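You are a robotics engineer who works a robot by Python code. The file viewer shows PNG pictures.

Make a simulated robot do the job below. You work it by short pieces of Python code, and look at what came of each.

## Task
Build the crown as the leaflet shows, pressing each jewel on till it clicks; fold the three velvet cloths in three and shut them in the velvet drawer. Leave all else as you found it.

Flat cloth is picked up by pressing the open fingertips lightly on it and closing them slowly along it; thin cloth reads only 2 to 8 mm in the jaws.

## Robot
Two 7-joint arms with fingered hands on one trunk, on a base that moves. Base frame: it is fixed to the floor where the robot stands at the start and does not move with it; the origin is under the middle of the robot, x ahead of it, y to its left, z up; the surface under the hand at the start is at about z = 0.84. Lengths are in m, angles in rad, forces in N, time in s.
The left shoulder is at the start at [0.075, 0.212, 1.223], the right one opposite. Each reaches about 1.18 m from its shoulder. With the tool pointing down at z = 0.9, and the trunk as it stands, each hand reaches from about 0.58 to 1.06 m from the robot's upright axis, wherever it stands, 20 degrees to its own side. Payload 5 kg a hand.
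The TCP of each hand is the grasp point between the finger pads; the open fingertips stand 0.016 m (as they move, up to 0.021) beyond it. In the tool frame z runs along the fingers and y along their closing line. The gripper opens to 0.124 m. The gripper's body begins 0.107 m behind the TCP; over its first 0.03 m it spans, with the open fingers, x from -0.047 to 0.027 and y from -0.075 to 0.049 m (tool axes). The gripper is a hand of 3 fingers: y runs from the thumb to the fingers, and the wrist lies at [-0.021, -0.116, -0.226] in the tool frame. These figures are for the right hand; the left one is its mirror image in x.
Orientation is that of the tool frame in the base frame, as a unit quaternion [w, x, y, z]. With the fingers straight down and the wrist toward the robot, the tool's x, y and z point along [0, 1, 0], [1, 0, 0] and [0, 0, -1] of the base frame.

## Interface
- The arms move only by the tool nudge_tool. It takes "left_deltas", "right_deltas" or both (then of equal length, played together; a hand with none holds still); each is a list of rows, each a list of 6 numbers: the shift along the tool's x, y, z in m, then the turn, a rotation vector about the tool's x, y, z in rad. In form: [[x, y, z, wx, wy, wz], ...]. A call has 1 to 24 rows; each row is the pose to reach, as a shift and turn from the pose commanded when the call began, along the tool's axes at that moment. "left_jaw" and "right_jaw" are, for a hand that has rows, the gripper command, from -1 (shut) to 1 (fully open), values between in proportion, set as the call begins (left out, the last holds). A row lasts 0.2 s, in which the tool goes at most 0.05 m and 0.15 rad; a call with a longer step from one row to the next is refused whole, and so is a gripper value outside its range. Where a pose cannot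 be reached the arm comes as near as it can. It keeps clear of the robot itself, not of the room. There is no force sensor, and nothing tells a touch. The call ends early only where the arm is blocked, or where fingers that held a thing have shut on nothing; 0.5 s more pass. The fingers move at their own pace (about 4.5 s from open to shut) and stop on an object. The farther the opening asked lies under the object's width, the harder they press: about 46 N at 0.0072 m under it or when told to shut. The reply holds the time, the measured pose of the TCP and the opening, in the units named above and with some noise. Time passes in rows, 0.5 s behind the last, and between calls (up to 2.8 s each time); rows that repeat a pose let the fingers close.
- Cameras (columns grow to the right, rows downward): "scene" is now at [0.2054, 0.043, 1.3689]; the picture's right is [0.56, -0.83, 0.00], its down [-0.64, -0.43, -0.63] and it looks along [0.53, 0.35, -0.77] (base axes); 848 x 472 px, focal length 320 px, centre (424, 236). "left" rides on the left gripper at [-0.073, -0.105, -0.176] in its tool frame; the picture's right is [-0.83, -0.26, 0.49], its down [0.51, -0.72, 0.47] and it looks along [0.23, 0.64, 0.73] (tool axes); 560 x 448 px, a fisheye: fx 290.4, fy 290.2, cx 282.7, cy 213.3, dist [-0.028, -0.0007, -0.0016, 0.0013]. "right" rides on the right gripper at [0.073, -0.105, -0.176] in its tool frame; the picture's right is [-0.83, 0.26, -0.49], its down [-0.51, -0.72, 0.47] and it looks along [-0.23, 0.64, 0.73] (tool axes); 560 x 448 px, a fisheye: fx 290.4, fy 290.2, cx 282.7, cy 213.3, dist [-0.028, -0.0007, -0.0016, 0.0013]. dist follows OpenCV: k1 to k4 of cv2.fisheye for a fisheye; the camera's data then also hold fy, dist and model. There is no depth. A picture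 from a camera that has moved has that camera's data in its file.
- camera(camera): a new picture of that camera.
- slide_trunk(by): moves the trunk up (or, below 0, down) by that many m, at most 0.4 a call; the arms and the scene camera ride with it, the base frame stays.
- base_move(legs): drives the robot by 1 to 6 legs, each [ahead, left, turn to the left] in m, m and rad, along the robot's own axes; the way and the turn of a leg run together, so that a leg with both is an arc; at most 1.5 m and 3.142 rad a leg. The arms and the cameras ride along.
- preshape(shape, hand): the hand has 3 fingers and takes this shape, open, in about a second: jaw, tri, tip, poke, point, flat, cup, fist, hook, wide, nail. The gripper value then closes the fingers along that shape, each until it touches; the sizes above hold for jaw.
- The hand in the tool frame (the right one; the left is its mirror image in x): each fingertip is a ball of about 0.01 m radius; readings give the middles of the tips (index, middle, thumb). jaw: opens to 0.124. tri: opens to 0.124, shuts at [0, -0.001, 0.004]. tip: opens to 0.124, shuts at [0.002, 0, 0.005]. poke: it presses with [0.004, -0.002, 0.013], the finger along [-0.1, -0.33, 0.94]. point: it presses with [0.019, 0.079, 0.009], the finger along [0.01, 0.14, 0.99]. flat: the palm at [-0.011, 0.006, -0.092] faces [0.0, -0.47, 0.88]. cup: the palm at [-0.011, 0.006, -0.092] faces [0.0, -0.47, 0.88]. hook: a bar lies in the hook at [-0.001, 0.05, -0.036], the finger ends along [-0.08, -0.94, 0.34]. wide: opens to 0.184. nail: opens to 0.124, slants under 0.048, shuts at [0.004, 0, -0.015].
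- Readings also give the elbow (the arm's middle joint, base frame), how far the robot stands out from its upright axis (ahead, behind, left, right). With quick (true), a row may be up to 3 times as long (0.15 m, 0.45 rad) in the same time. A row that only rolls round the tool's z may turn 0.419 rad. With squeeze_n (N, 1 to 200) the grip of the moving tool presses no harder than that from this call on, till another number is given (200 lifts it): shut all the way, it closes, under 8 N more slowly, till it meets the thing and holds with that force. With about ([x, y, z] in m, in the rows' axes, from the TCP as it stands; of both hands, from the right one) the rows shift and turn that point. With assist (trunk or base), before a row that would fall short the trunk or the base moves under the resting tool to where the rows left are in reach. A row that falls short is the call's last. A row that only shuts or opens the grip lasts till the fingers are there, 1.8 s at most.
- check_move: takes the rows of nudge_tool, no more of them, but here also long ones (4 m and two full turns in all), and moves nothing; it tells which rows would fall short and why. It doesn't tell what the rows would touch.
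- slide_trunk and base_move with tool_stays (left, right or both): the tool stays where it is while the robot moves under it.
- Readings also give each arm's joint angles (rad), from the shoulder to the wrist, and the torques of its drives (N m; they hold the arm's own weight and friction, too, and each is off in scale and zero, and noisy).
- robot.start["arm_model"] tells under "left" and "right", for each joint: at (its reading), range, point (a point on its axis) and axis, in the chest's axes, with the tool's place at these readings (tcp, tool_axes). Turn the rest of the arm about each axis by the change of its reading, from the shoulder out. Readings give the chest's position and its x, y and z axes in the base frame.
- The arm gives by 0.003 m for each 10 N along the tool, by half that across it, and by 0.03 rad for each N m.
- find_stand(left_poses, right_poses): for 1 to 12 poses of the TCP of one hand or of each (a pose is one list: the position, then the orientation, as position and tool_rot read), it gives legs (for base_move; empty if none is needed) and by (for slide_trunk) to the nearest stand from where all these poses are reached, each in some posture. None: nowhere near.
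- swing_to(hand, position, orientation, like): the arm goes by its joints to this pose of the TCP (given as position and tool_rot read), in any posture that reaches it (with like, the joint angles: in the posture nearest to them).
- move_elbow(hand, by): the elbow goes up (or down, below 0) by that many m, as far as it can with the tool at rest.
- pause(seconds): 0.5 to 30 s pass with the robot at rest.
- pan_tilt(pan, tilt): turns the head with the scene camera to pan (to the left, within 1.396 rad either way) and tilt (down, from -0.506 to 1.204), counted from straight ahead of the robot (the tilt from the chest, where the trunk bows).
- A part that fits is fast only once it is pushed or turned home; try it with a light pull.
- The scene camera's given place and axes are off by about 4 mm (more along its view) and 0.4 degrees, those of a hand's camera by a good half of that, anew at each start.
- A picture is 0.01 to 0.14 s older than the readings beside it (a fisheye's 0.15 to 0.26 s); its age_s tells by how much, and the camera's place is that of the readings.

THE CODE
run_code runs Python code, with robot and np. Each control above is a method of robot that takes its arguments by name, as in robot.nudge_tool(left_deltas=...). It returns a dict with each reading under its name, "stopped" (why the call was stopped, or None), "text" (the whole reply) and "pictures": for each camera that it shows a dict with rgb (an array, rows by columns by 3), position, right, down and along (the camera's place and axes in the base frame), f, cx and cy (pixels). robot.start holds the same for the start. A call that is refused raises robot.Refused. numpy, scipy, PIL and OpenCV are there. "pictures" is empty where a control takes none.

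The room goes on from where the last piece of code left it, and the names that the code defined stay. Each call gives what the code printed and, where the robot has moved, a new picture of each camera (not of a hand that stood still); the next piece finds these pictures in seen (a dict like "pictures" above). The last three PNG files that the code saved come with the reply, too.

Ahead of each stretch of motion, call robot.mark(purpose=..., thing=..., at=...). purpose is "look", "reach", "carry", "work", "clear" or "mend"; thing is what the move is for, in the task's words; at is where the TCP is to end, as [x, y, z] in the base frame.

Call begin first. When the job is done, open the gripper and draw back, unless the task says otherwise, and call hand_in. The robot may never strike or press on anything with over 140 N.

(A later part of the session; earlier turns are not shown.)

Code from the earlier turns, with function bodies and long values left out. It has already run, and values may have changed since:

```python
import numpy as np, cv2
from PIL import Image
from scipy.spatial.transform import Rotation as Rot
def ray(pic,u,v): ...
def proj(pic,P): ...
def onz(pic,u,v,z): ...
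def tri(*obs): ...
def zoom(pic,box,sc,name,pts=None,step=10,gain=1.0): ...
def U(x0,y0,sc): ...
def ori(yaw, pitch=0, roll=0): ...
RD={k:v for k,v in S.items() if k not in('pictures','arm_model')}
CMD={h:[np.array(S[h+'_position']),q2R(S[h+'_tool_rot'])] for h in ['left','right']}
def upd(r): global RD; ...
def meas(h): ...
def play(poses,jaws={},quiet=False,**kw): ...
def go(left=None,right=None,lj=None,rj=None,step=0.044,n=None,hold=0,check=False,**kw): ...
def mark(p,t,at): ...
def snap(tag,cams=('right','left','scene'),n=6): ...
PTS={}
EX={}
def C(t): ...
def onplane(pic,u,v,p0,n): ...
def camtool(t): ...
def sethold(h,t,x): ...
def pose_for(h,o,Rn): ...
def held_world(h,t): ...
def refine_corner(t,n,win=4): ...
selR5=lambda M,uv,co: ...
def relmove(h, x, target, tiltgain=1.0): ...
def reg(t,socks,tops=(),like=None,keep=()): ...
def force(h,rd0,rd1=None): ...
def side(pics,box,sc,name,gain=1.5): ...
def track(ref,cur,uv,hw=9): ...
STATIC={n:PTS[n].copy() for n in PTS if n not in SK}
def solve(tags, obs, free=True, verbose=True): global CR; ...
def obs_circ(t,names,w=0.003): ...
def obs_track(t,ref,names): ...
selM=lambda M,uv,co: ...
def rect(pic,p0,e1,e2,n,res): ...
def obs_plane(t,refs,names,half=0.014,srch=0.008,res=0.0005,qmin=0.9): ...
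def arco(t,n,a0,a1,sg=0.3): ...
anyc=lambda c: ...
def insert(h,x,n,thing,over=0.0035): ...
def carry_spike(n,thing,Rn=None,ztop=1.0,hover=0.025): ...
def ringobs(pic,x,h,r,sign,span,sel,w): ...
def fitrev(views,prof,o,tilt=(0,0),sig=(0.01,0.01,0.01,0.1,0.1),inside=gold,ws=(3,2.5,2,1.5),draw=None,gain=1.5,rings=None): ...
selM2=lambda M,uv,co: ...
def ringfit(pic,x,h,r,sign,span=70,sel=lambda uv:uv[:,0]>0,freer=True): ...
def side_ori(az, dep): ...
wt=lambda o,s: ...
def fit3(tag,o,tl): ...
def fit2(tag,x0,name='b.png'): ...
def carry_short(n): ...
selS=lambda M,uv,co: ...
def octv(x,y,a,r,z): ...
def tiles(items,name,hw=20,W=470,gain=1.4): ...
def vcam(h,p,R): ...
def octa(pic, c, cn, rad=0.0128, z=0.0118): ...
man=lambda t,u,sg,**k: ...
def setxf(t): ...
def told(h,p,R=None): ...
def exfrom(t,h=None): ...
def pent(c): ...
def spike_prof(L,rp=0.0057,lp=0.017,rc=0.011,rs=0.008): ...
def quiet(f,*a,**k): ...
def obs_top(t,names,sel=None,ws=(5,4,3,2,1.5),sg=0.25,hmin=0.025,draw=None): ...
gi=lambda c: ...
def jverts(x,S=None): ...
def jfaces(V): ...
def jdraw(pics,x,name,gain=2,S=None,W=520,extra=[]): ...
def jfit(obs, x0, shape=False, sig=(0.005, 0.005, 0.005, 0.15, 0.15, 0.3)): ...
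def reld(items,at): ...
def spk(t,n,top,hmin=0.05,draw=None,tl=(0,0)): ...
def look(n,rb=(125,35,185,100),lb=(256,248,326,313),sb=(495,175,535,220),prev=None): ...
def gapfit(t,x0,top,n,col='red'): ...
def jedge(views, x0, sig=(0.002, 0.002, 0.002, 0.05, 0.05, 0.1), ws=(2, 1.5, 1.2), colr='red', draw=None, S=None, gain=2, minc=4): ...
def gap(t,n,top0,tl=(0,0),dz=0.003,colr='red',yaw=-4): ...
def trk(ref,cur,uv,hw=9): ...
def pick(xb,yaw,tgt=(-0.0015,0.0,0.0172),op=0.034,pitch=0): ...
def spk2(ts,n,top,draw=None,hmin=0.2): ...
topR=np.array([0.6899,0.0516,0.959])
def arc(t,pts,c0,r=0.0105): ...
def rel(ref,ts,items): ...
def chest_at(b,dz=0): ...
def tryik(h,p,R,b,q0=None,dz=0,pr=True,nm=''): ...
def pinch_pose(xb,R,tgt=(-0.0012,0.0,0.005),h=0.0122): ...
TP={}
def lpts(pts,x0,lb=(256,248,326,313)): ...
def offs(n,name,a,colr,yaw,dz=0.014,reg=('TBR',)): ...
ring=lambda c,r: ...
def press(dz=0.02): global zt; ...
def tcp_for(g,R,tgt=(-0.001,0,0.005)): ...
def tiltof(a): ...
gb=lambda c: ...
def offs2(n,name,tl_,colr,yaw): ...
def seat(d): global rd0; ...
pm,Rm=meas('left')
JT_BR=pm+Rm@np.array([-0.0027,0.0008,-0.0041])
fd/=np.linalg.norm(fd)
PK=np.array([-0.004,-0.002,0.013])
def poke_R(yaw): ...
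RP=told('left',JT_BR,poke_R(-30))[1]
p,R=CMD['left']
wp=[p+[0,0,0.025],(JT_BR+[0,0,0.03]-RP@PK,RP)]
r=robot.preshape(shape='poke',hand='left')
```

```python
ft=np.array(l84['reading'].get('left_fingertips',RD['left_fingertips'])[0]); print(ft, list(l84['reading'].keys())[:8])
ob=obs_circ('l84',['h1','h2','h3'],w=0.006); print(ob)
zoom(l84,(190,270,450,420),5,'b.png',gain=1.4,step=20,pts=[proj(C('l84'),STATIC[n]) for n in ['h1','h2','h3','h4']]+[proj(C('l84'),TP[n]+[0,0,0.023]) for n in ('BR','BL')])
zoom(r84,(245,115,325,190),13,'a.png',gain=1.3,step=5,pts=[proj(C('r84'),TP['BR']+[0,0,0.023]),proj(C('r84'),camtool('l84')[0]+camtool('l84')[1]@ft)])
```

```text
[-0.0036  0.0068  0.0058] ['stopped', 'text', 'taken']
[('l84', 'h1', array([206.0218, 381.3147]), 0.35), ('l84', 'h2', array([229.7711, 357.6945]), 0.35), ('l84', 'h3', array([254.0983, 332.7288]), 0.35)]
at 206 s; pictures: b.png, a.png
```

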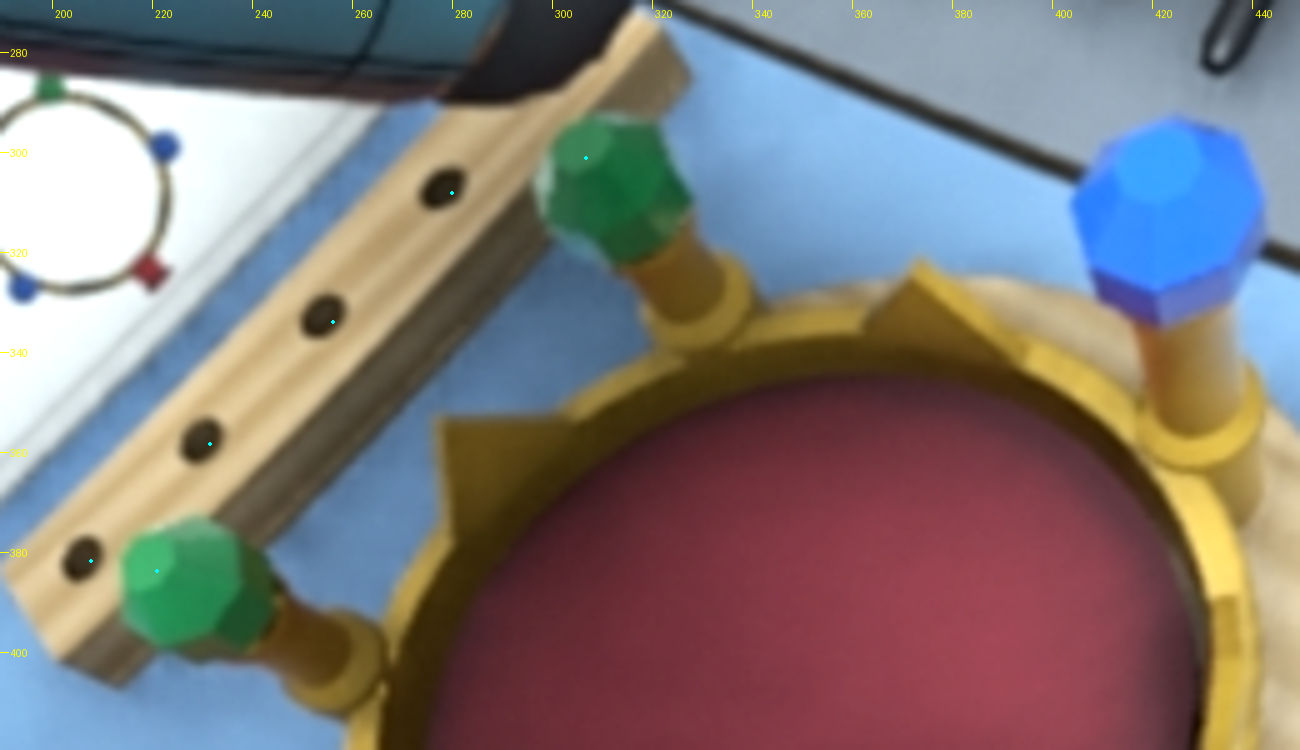

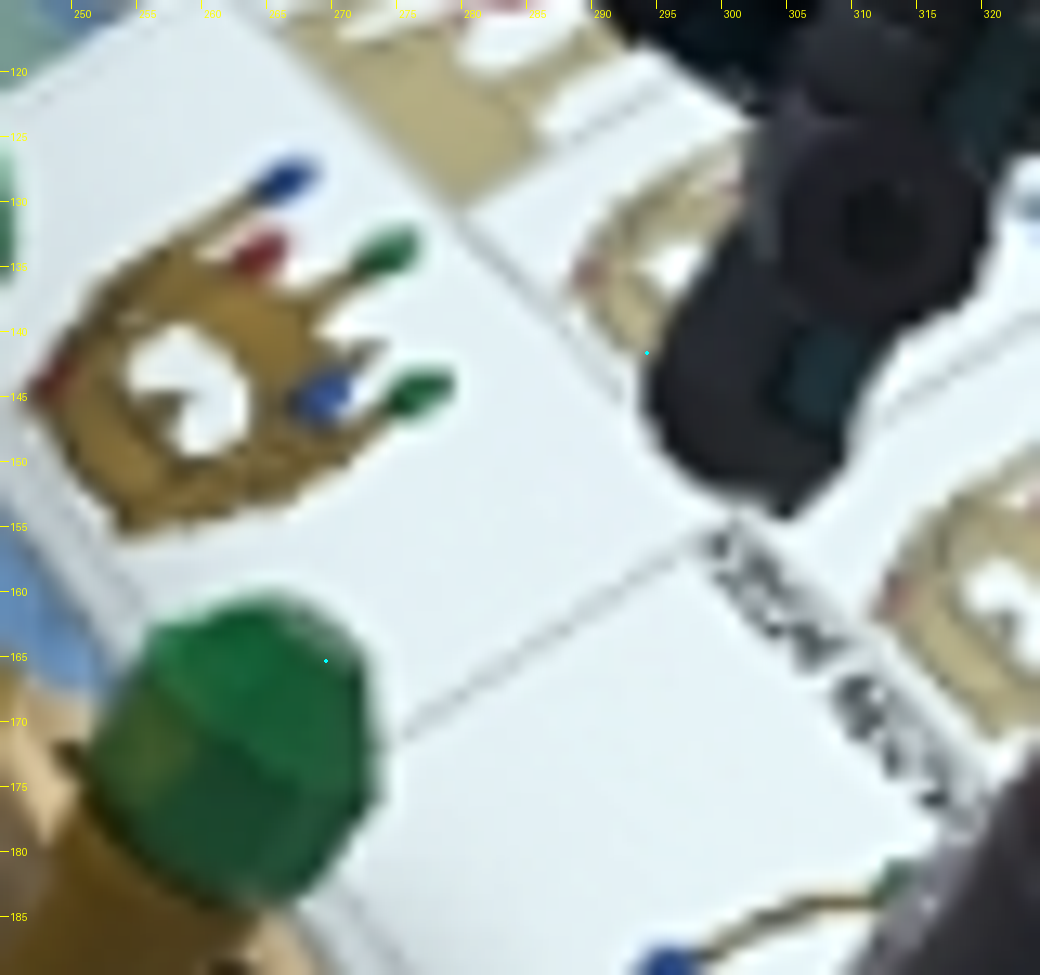

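```python
r=robot.check_move(left_deltas=[[0,0,0,0,0,0]]); print(r['text'])
pm,Rm=meas('left'); print('expected from old reading',pm+Rm@ft)
u=U(190,270,5); PTS['JBR']=STATIC['JBR']=TP['BR']+[0,0,0.023]; STATIC['JBL']=TP['BL']+[0,0,0.023]; STATIC['JR']=topR+[-0.001,-0.0007,0.022]
ob+=man('l84',u,0.35,h4=(443,188),JBR=(582,143),JBL=(147,566),JR=(1160,163)); solve(['l84'],ob,free=False)
pw,Rw=camtool('l84'); ball=pw+Rw@ft; print('ball',ball,'jewel top',STATIC['JBR'])
o,dd=ray(C('r84'),303,144.5); o2,d2=ray(C('r84'),*U(245,115,13)(312,632)); print(onz(C('r84'),303,144.5,ball[2]),onz(C('r84'),*U(245,115,13)(312,632),0.958))
```

```text
every row is in reach
left fingertips at the last pose, as now bent (base frame): [[0.785, 0.072, 1.004], [0.772, 0.106, 1.051], [0.76, 0.079, 1.048]]
expected from old reading [0.7857 0.072  1.0032]
crown moved [0. 0. 0.] ex {'l84': [6.2, 7.1, -6.2, 0.7, 16.6, 20.2]}
res [('l84', 'JBR', [-1.2, 0.6])]
ball [0.7904 0.0827 0.9942] jewel top [0.7838 0.0855 0.9579]
[0.8199 0.1011 0.9942] [0.7845 0.0908 0.958 ]
at 206 s; pictures: scene
```

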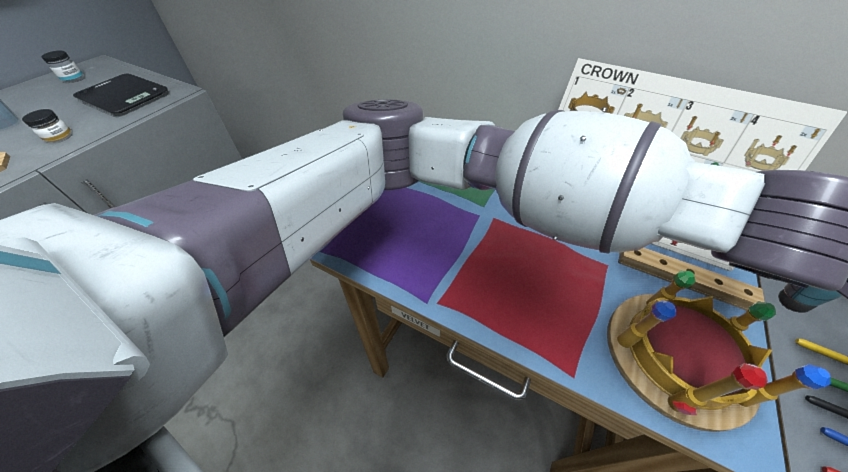

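```python
snap(85); exfrom('l85'); EX['l85']=EX['l84'].copy(); EX['r85']=EX['r58'].copy(); EX['s85']=EX['s58'].copy()
pw,Rw=camtool('l85'); pts=[pw+Rw@np.array(t) for t in RD['left_fingertips']]+[pw+Rw@[0.021,-0.116,-0.226],pw+Rw@[-0.073,-0.105,-0.176],STATIC['JBR']]
print([proj(C('r85'),p).round(1) for p in pts], RD['left_fingertips'])
zoom(r85,(140,0,380,200),5,'a.png',gain=1.8,step=20,pts=[proj(C('r85'),p) for p in pts])
print({k:np.round(r85[k],4) for k in ('position','right','down','along')},{k:np.round(r58[k],4) for k in ('position','right','down','along')})
```

```text
[array([292.3, 143.5]), array([296.3,  93.6]), array([296.6,  99.3]), array([242.1, -46.6]), array([226.7, -47.9]), array([269.6, 165.4])] [[-0.0036, 0.0068, 0.0058], [0.013, -0.0026, -0.0511], [-0.0156, -0.0021, -0.0442]]
{'position': array([ 0.5989, -0.1674,  1.0553]), 'right': array([ 0.7315, -0.398 ,  0.5537]), 'down': array([ 0.2061, -0.6451, -0.7358]), 'along': array([ 0.65  ,  0.6523, -0.3898])} {'position': array([ 0.5995, -0.1676,  1.055 ]), 'right': array([ 0.7318, -0.3981,  0.5532]), 'down': array([ 0.2054, -0.6452, -0.7359]), 'along': array([ 0.6499,  0.6522, -0.3903])}
at 206 s; pictures: a.png
```

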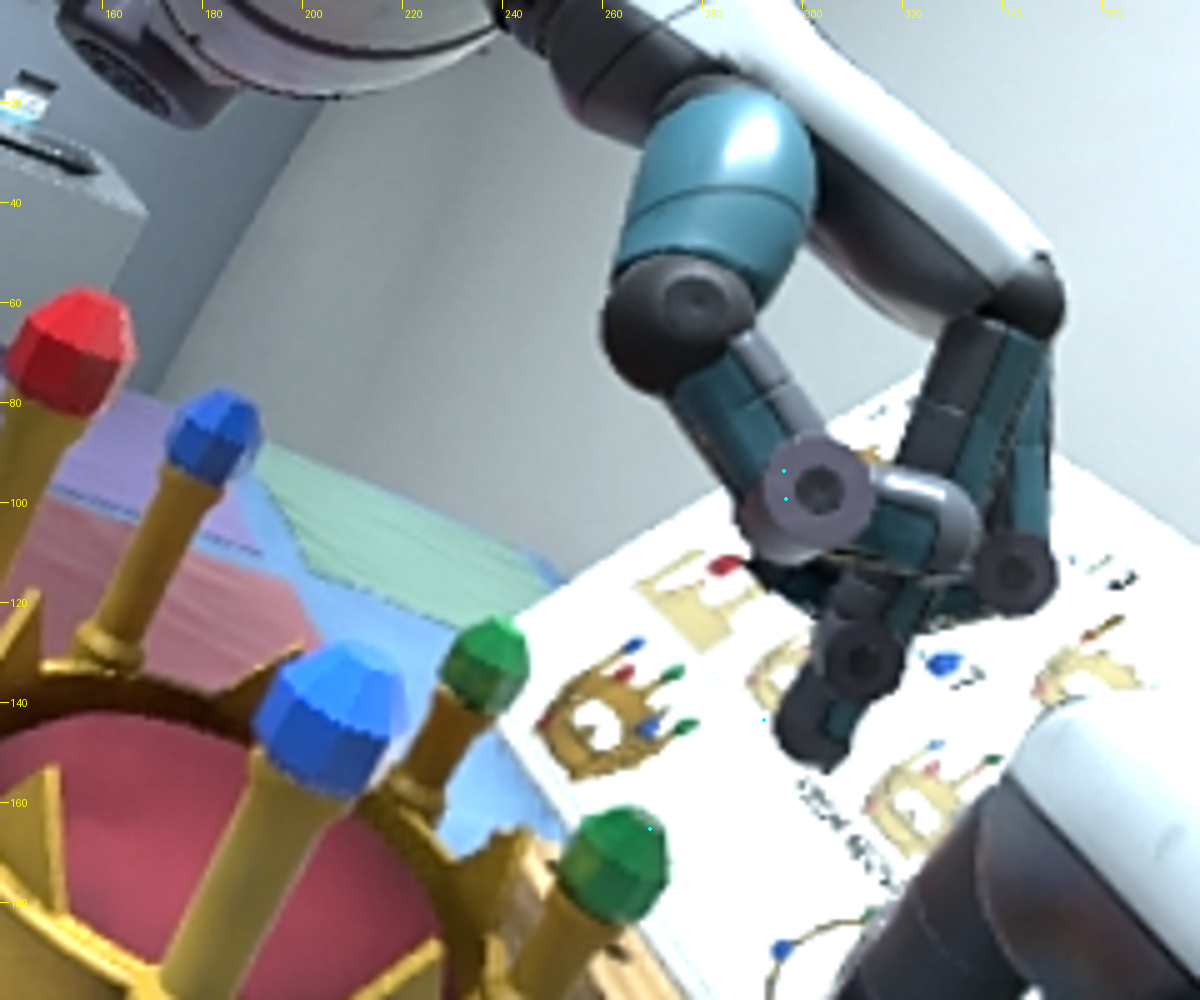

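```python
r=robot.pause(seconds=0.5); upd(r); print(RD['left_fingertips'])
snap(85); EX['l85']=EX['l84'].copy(); EX['r85']=EX['r58'].copy(); EX['s85']=EX['s58'].copy()
pw,Rw=camtool('l85'); pts=[pw+Rw@np.array(t) for t in RD['left_fingertips']]+[STATIC['JBR']]
zoom(r85,(140,0,380,200),5,'a.png',gain=1.8,step=20,pts=[proj(C('r85'),p) for p in pts])
```

```text
[[-0.0052, 0.0017, 0.0039], [0.0128, -0.0043, -0.0573], [-0.0105, -0.0046, -0.0466]]
at 206 s; pictures: scene, a.png
```

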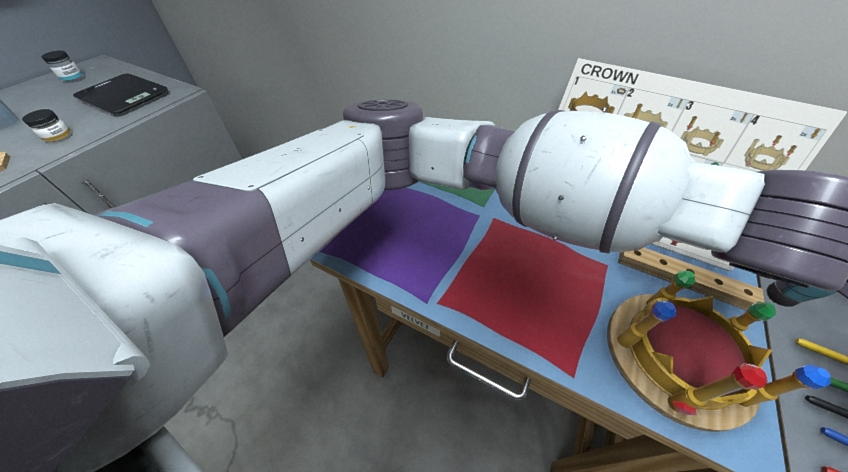

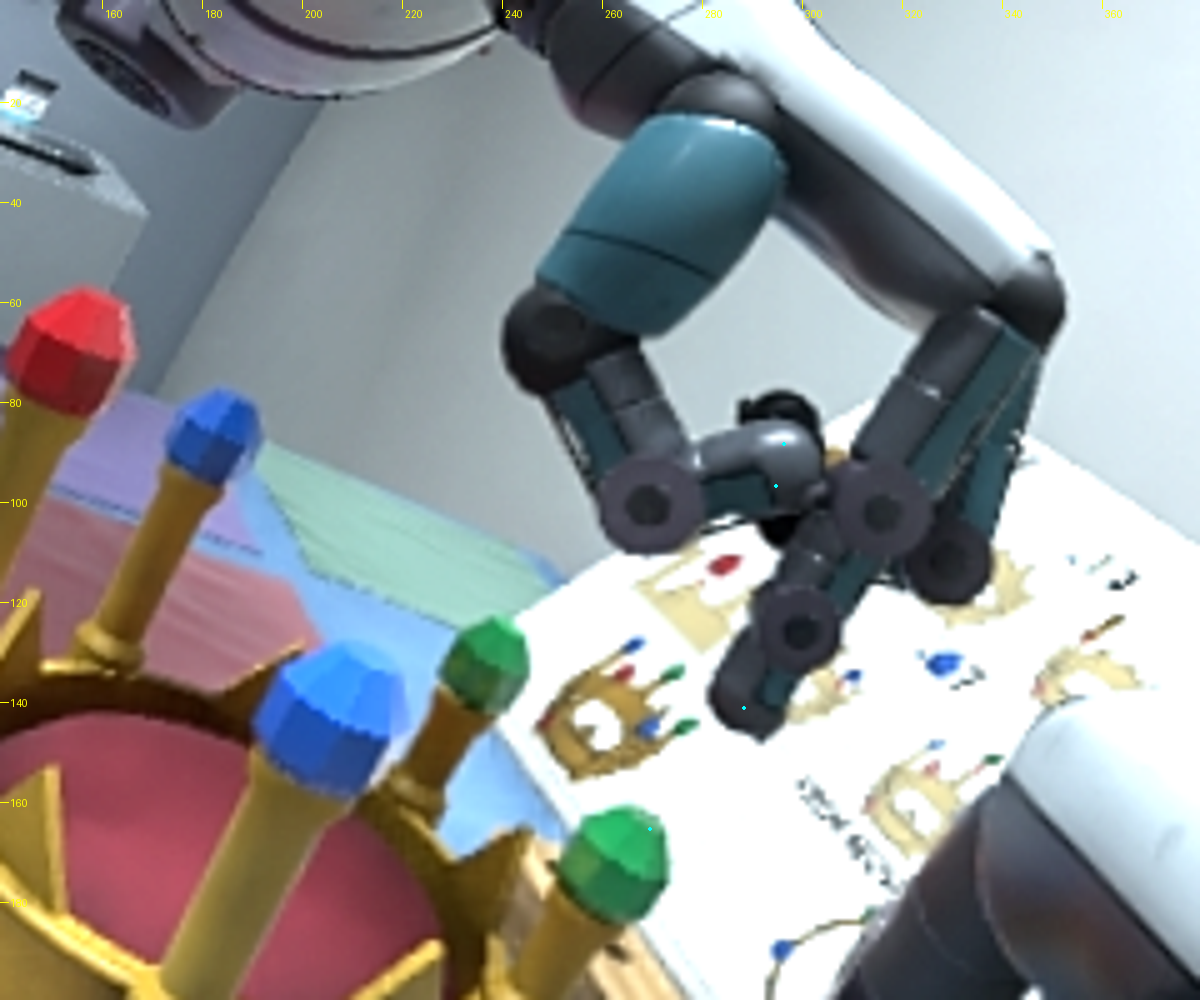

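```python
ft=np.array(RD['left_fingertips'][0]); ball=pw+Rw@ft; print(ball-STATIC['JBR'])
mark('work','green jewel',STATIC['JBR']+[0,0,0.013])
p,R=CMD['left']; dlt=STATIC['JBR']+[-0.0007,0,0.0135]-ball
go(left=[p+dlt*[1,1,0.6],p+dlt],step=0.008)
def settle(): upd(robot.pause(seconds=0.5))
settle(); setxf('l85')
look(86,rb=(240,130,305,205),lb=(230,230,350,350),sb=(715,260,815,350))
pw,Rw=camtool('l86'); ball=pw+Rw@np.array(RD['left_fingertips'][0])
zoom(r86,(245,130,300,190),16,'b.png',gain=1.3,step=5,pts=[proj(C('r86'),STATIC['JBR']),proj(C('r86'),ball)])
```

```text
[ 0.0011 -0.0015  0.0364]
t 207.4
left pos [0.7786 0.0807 0.9832] err mm [-0.394  -0.5116  0.7013] rot err deg [-0.02  0.1   0.04] open 0.0
at 208 s; pictures: scene, left, a.png, b.png
```

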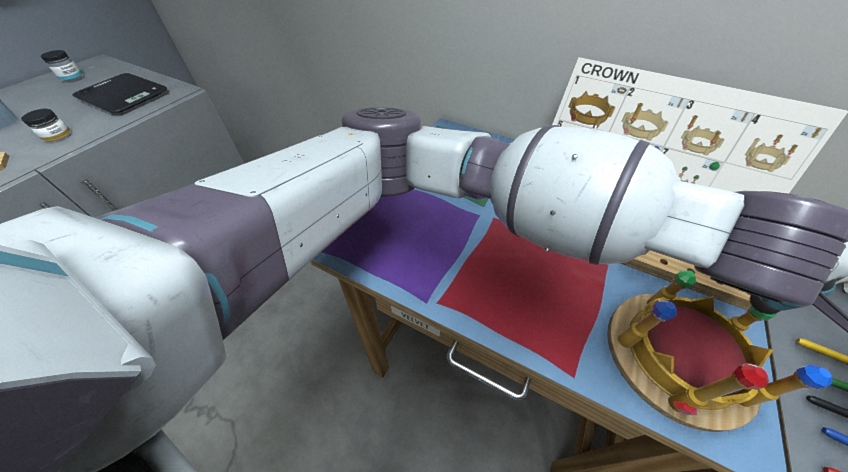

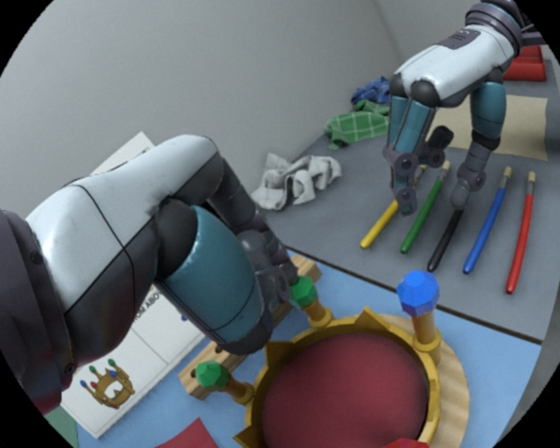

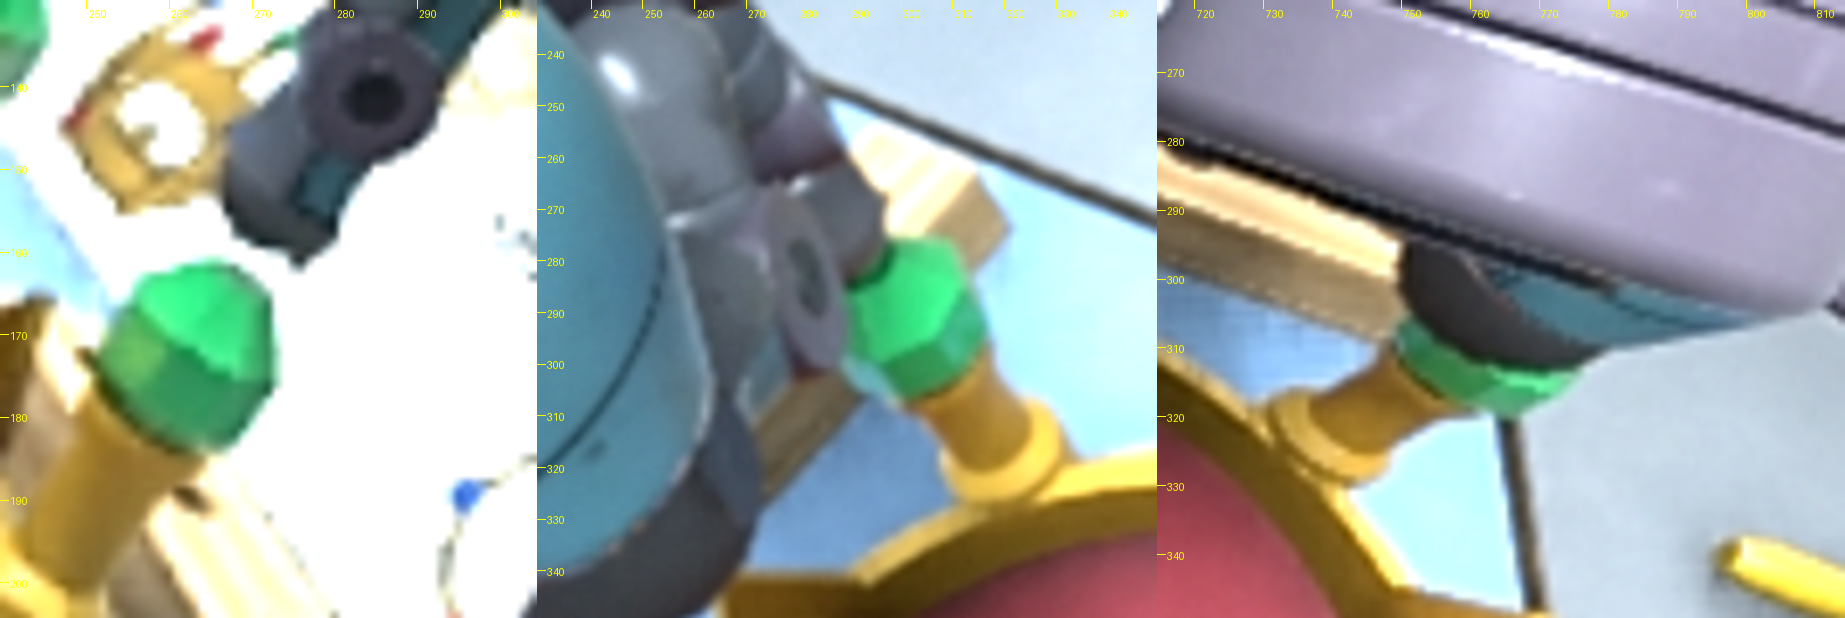

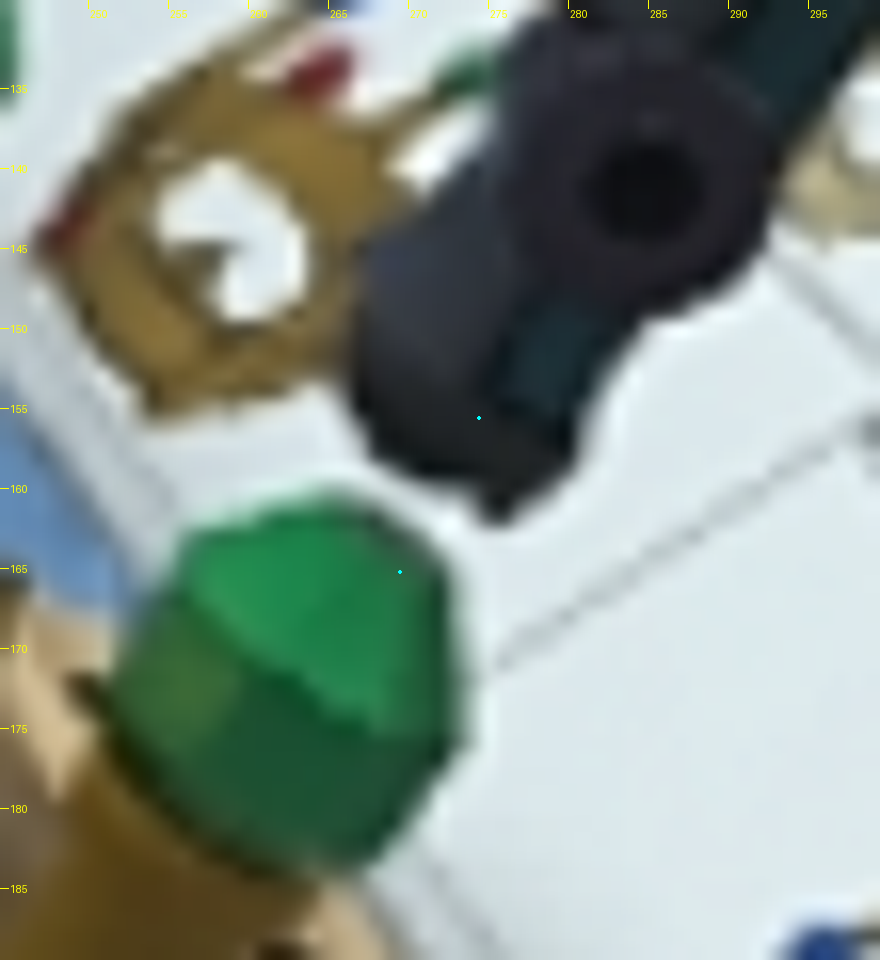

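```python
zoom(l86,(270,255,320,305),18,'a.png',gain=1.7,step=5,pts=[proj(C('l86'),STATIC['JBR']),proj(C('l86'),ball)]+list(proj(C('l86'),ring(STATIC['JBR'],0.0058)))[::3])
print(ball-STATIC['JBR'])
```

```text
[-0.0019  0.0001  0.0133]
at 208 s; pictures: a.png
```

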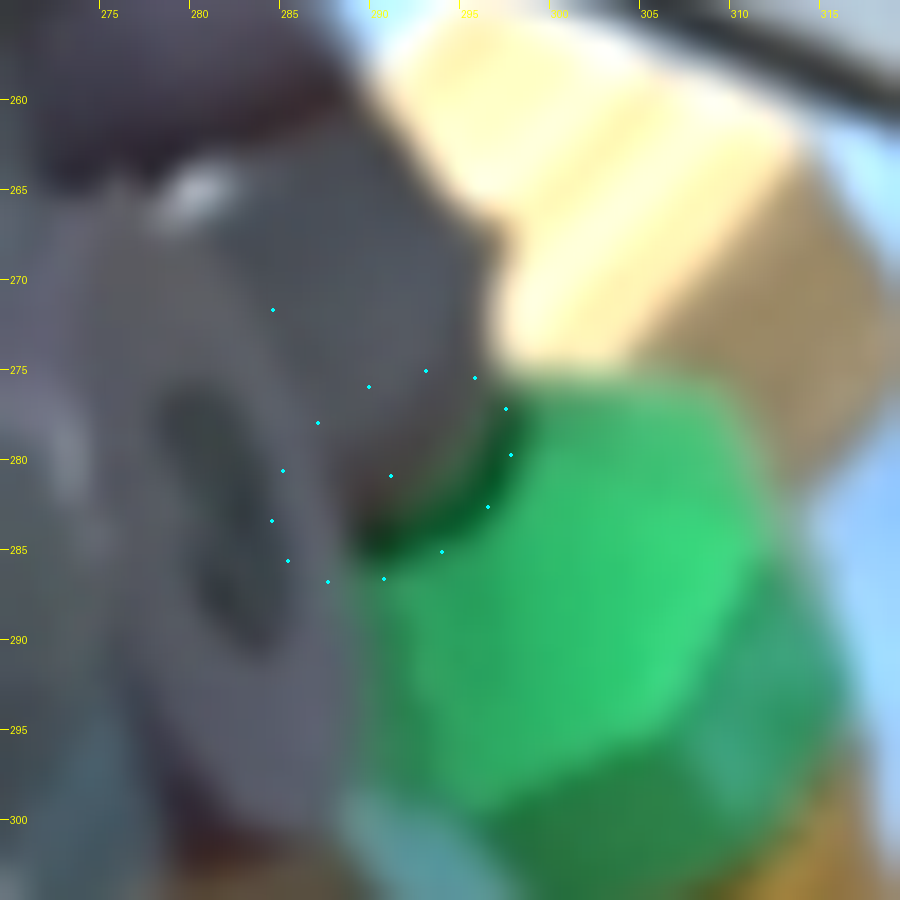

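```python
p,R=CMD['left']; rd0=RD; sh=np.array([0.0018,-0.0005,0])
play({'left':[(p+sh+[0,0,-0.001],R),(p+sh+[0,0,-0.005],R),(p+sh+[0,0,-0.010],R),(p+sh+[-0.0003,0,-0.015],R)]})
force('left',rd0); print(RD['left_fingertips'])
look(87,rb=(240,130,305,205),lb=(255,245,345,335),sb=(715,260,815,350))
```

```text
t 209.2
left pos [0.7799 0.0804 0.9761] err mm [-0.594  -0.3116  8.6013] rot err deg [-0.63 -0.23  0.07] open 0.0
push force on the world ~ [ -1.9  -0.1 -16.2] dtau [-11.84   1.76  -9.27  -1.79   2.63  -1.39  -0.39]
[[-0.0038, 0.0024, 0.0038], [0.0128, -0.0043, -0.0573], [-0.0079, -0.0046, -0.0498]]
at 210 s; pictures: scene, left, a.png
```

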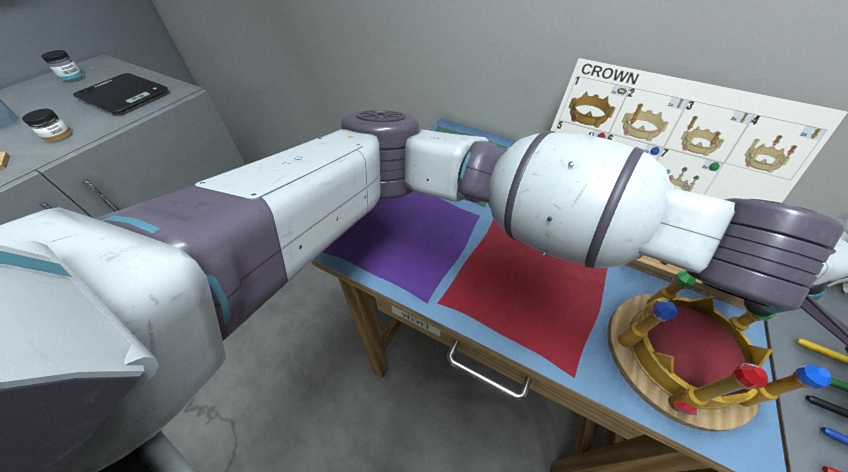

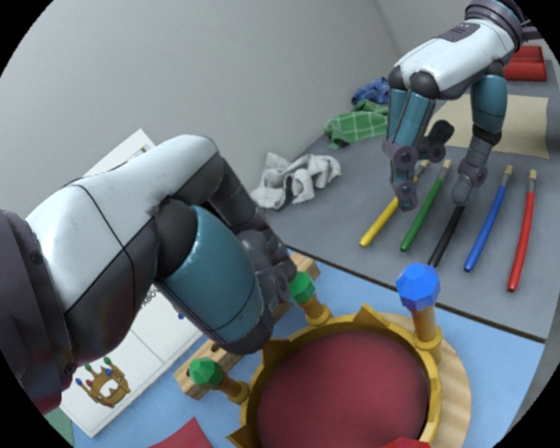

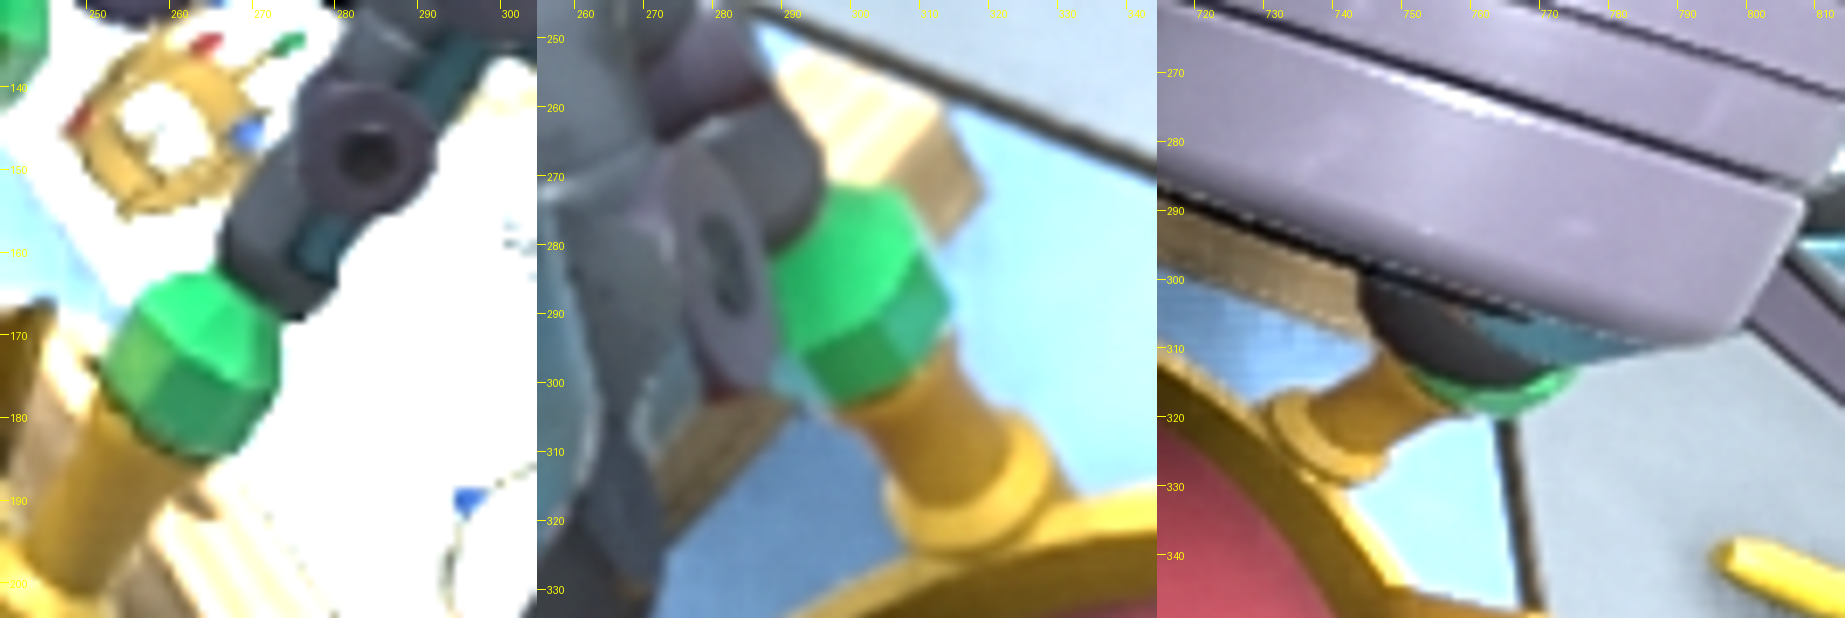

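```python
p,R=CMD['left']
go(left=[p+[-0.0005,0,-0.016]],step=0.005)
force('left',rd0); print(RD['left_fingertips'])
look(88,rb=(240,135,305,210),lb=(255,245,345,335),sb=(715,260,815,350))
rel('r87',['r88'],(('jewel',(262,174),8),('neck',(253,189),7),('collar',(244,202),6)))
```

```text
t 210.8
left pos [0.7791 0.081  0.9742] err mm [-0.894   0.2884 22.7013] rot err deg [-1.42 -0.95  0.02] open 0.0
push force on the world ~ [ -4.1   0.4 -40. ] dtau [-26.62   5.03 -23.74  -5.32   6.54  -3.59  -1.17]
[[-0.0036, 0.0042, 0.005], [0.0128, -0.0043, -0.0573], [-0.0079, -0.0046, -0.0498]]
jewel [('r88', [0.3, 2.2], 0.9900000095367432)]
neck [('r88', [0.22, 1.29], 0.9900000095367432)]
collar [('r88', [0.57, 1.1], 0.9900000095367432)]
at 211 s; pictures: scene, a.png
```

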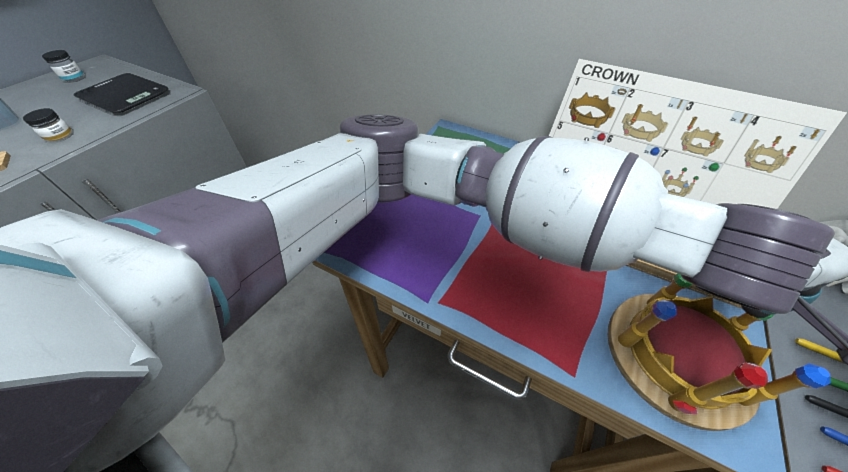

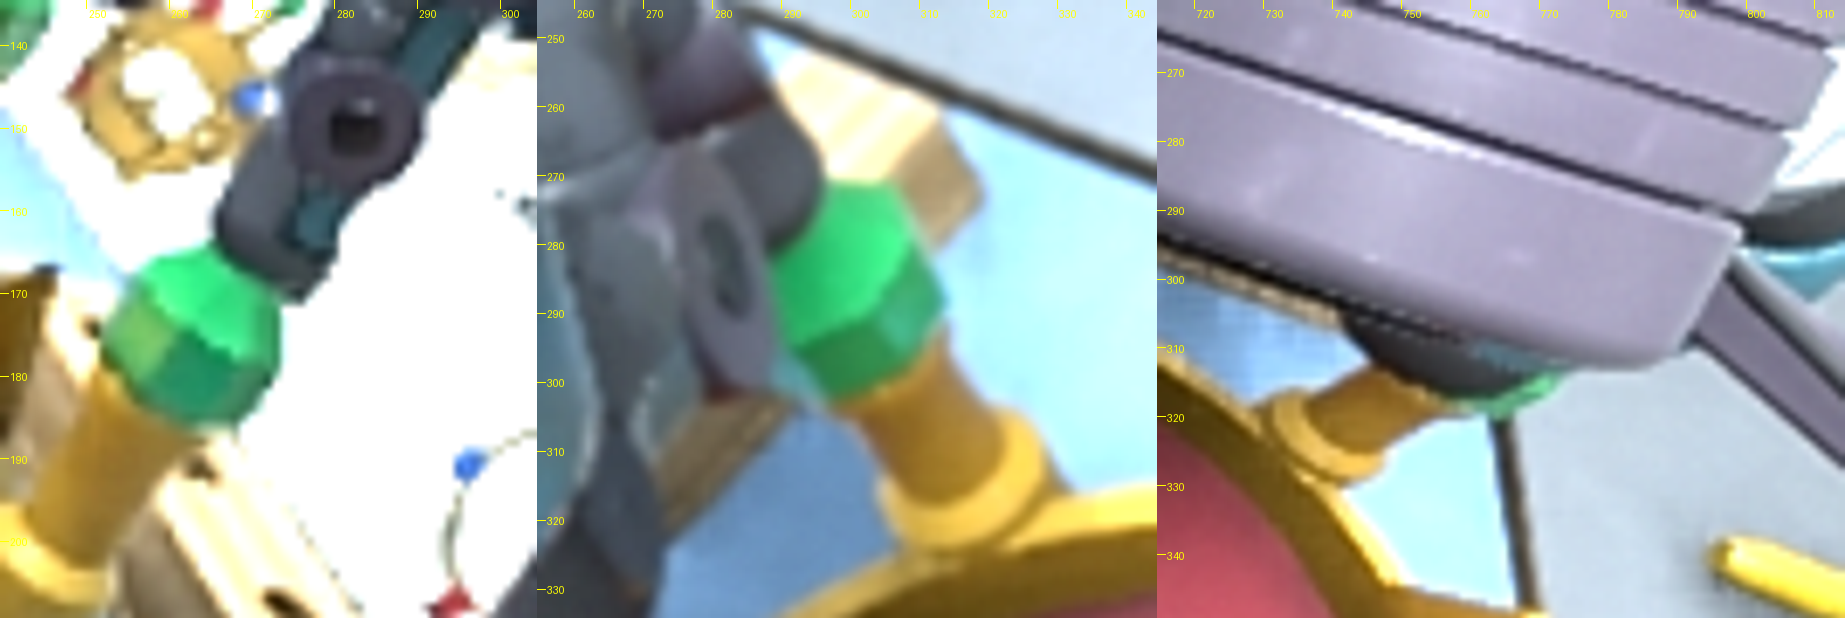

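```python
pw,Rw=camtool('l85')
for nm,uv in (('mcp low',(250,79)),('mcp back',(240,68)),('ip low',(268,110))):
    q=onplane(C('r85'),*uv,pw+Rw[:,0]*-0.005,Rw[:,0]); print(nm,(q-(pw+Rw@ft))+STATIC['JBL']+[0,0,0.009])
# the other green's top, from three settled views
jl,e=tri((C('l85'),*U(190,270,5)(147,566)),(C('r85'),*U(140,0,5)(510,630))); print(jl,e,STATIC['JBL'])
p,R=CMD['left']; pfree=np.array([0.7807,0.0807,0.9763])   # told pose, just touching the middle of this jewel
tgt=pfree+(STATIC['JBL']-STATIC['JBR'])+[0,0,0.006]
mark('work','green jewel',STATIC['JBL']+[0,0,0.013])
wp=[np.r_[p[:2],0.99],(pfree+tgt)/2+[0,0,0.025],tgt+[0,-0.004,0.012],tgt]
go(left=wp,step=0.03); settle()
look(89,rb=(215,95,280,170),lb=(255,245,345,335),sb=(640,230,740,320))
pw,Rw=camtool('l89'); ball=pw+Rw@np.array(RD['left_fingertips'][0]); print(ball-STATIC['JBL'],RD['left_fingertips'])
rel('r86',['r89'],(('jewel',(262,173),8),('neck',(253,188),7),('collar',(244,201),6)))
side([r86,r89],(235,155,285,210),15,'b.png',gain=1.4)
```

```text
mcp low [0.7187 0.2283 1.0027]
mcp back [0.7049 0.2373 1.0076]
ip low [0.7484 0.2078 0.9838]
[0.7781 0.1854 0.9597] [0.0001, 0.0001] [0.78   0.1861 0.9578]
t 212.6
left pos [0.7771 0.1808 0.9823] err mm [ 0.1138 -0.4054  0.1724] rot err deg [ 0.    0.09 -0.11] open 0.0
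[-0.0013 -0.0001  0.0125] [[-0.0046, 0.0011, 0.0045], [0.0128, -0.0043, -0.0573], [-0.0079, -0.0052, -0.0496]]
jewel [('r89', [0.16, 1.3], 0.9800000190734863)]
neck [('r89', [0.19, 0.65], 0.9900000095367432)]
collar [('r89', [-0.17, 0.13], 0.9900000095367432)]
at 213 s; pictures: scene, left, a.png, b.png
```

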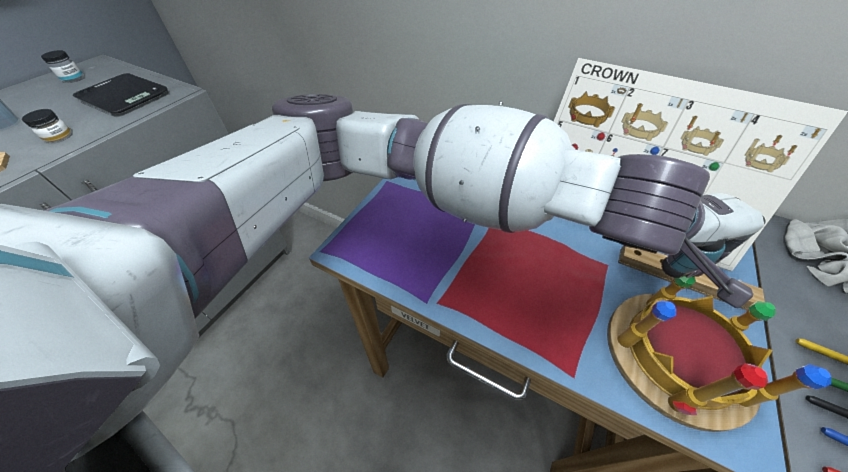

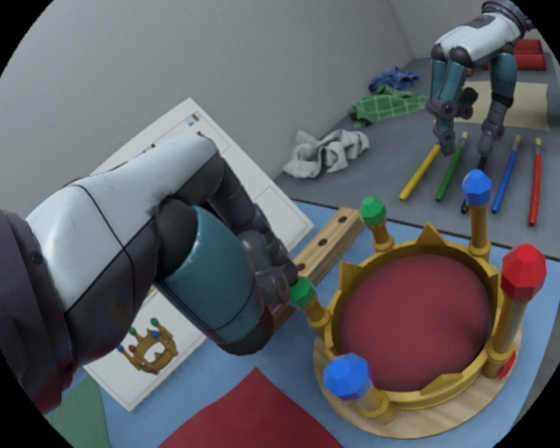

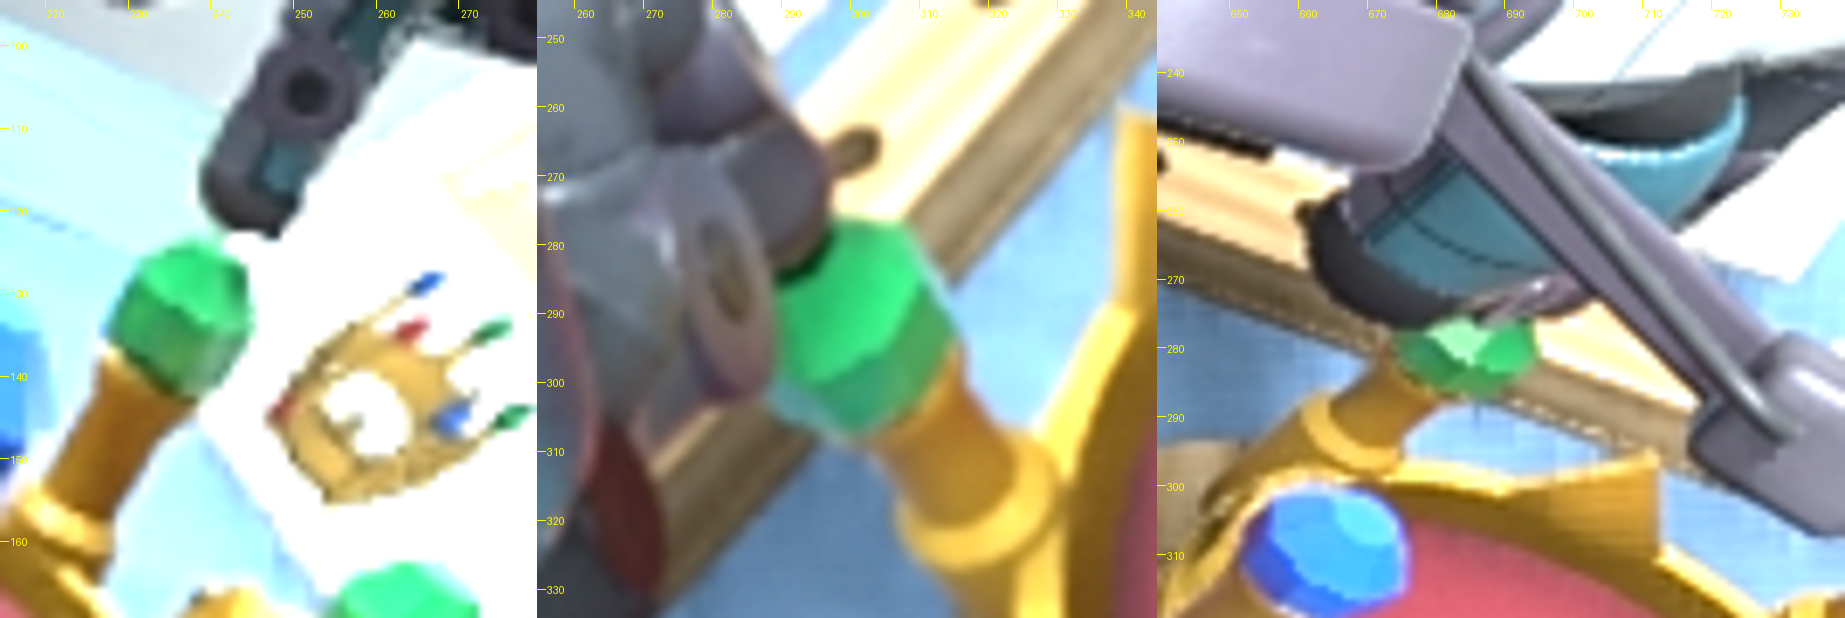

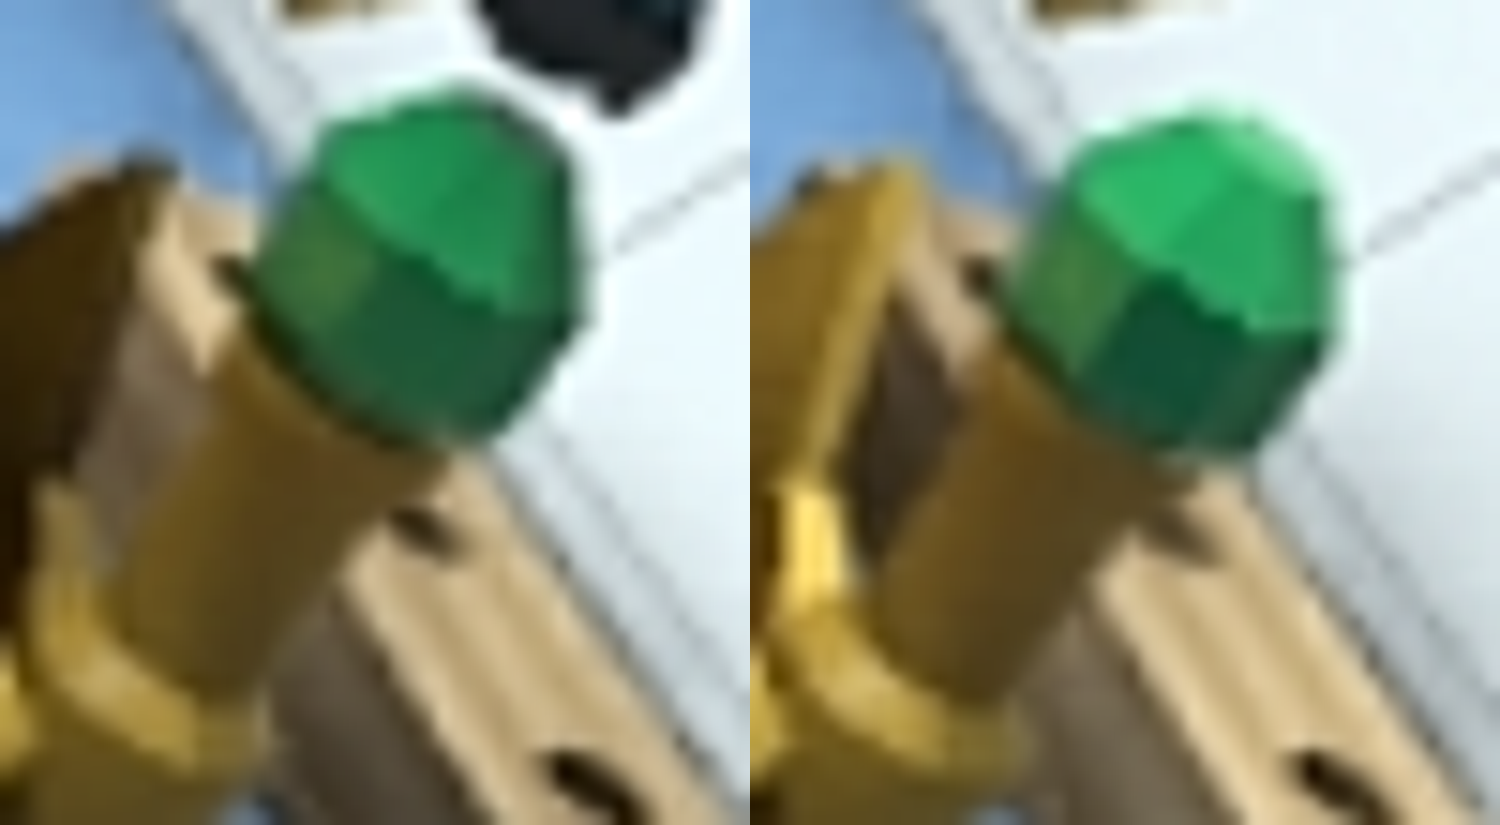

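```python
zoom(l89,(270,255,320,305),16,'a.png',gain=1.5,step=5,pts=[proj(C('l89'),ball)]+list(proj(C('l89'),ring(ball-[0,0,0.0145],0.0058)))[::3])
zoom(r89,(222,102,262,147),18,'b.png',gain=1.1,step=5)
```

```text
at 213 s; pictures: a.png, b.png
```

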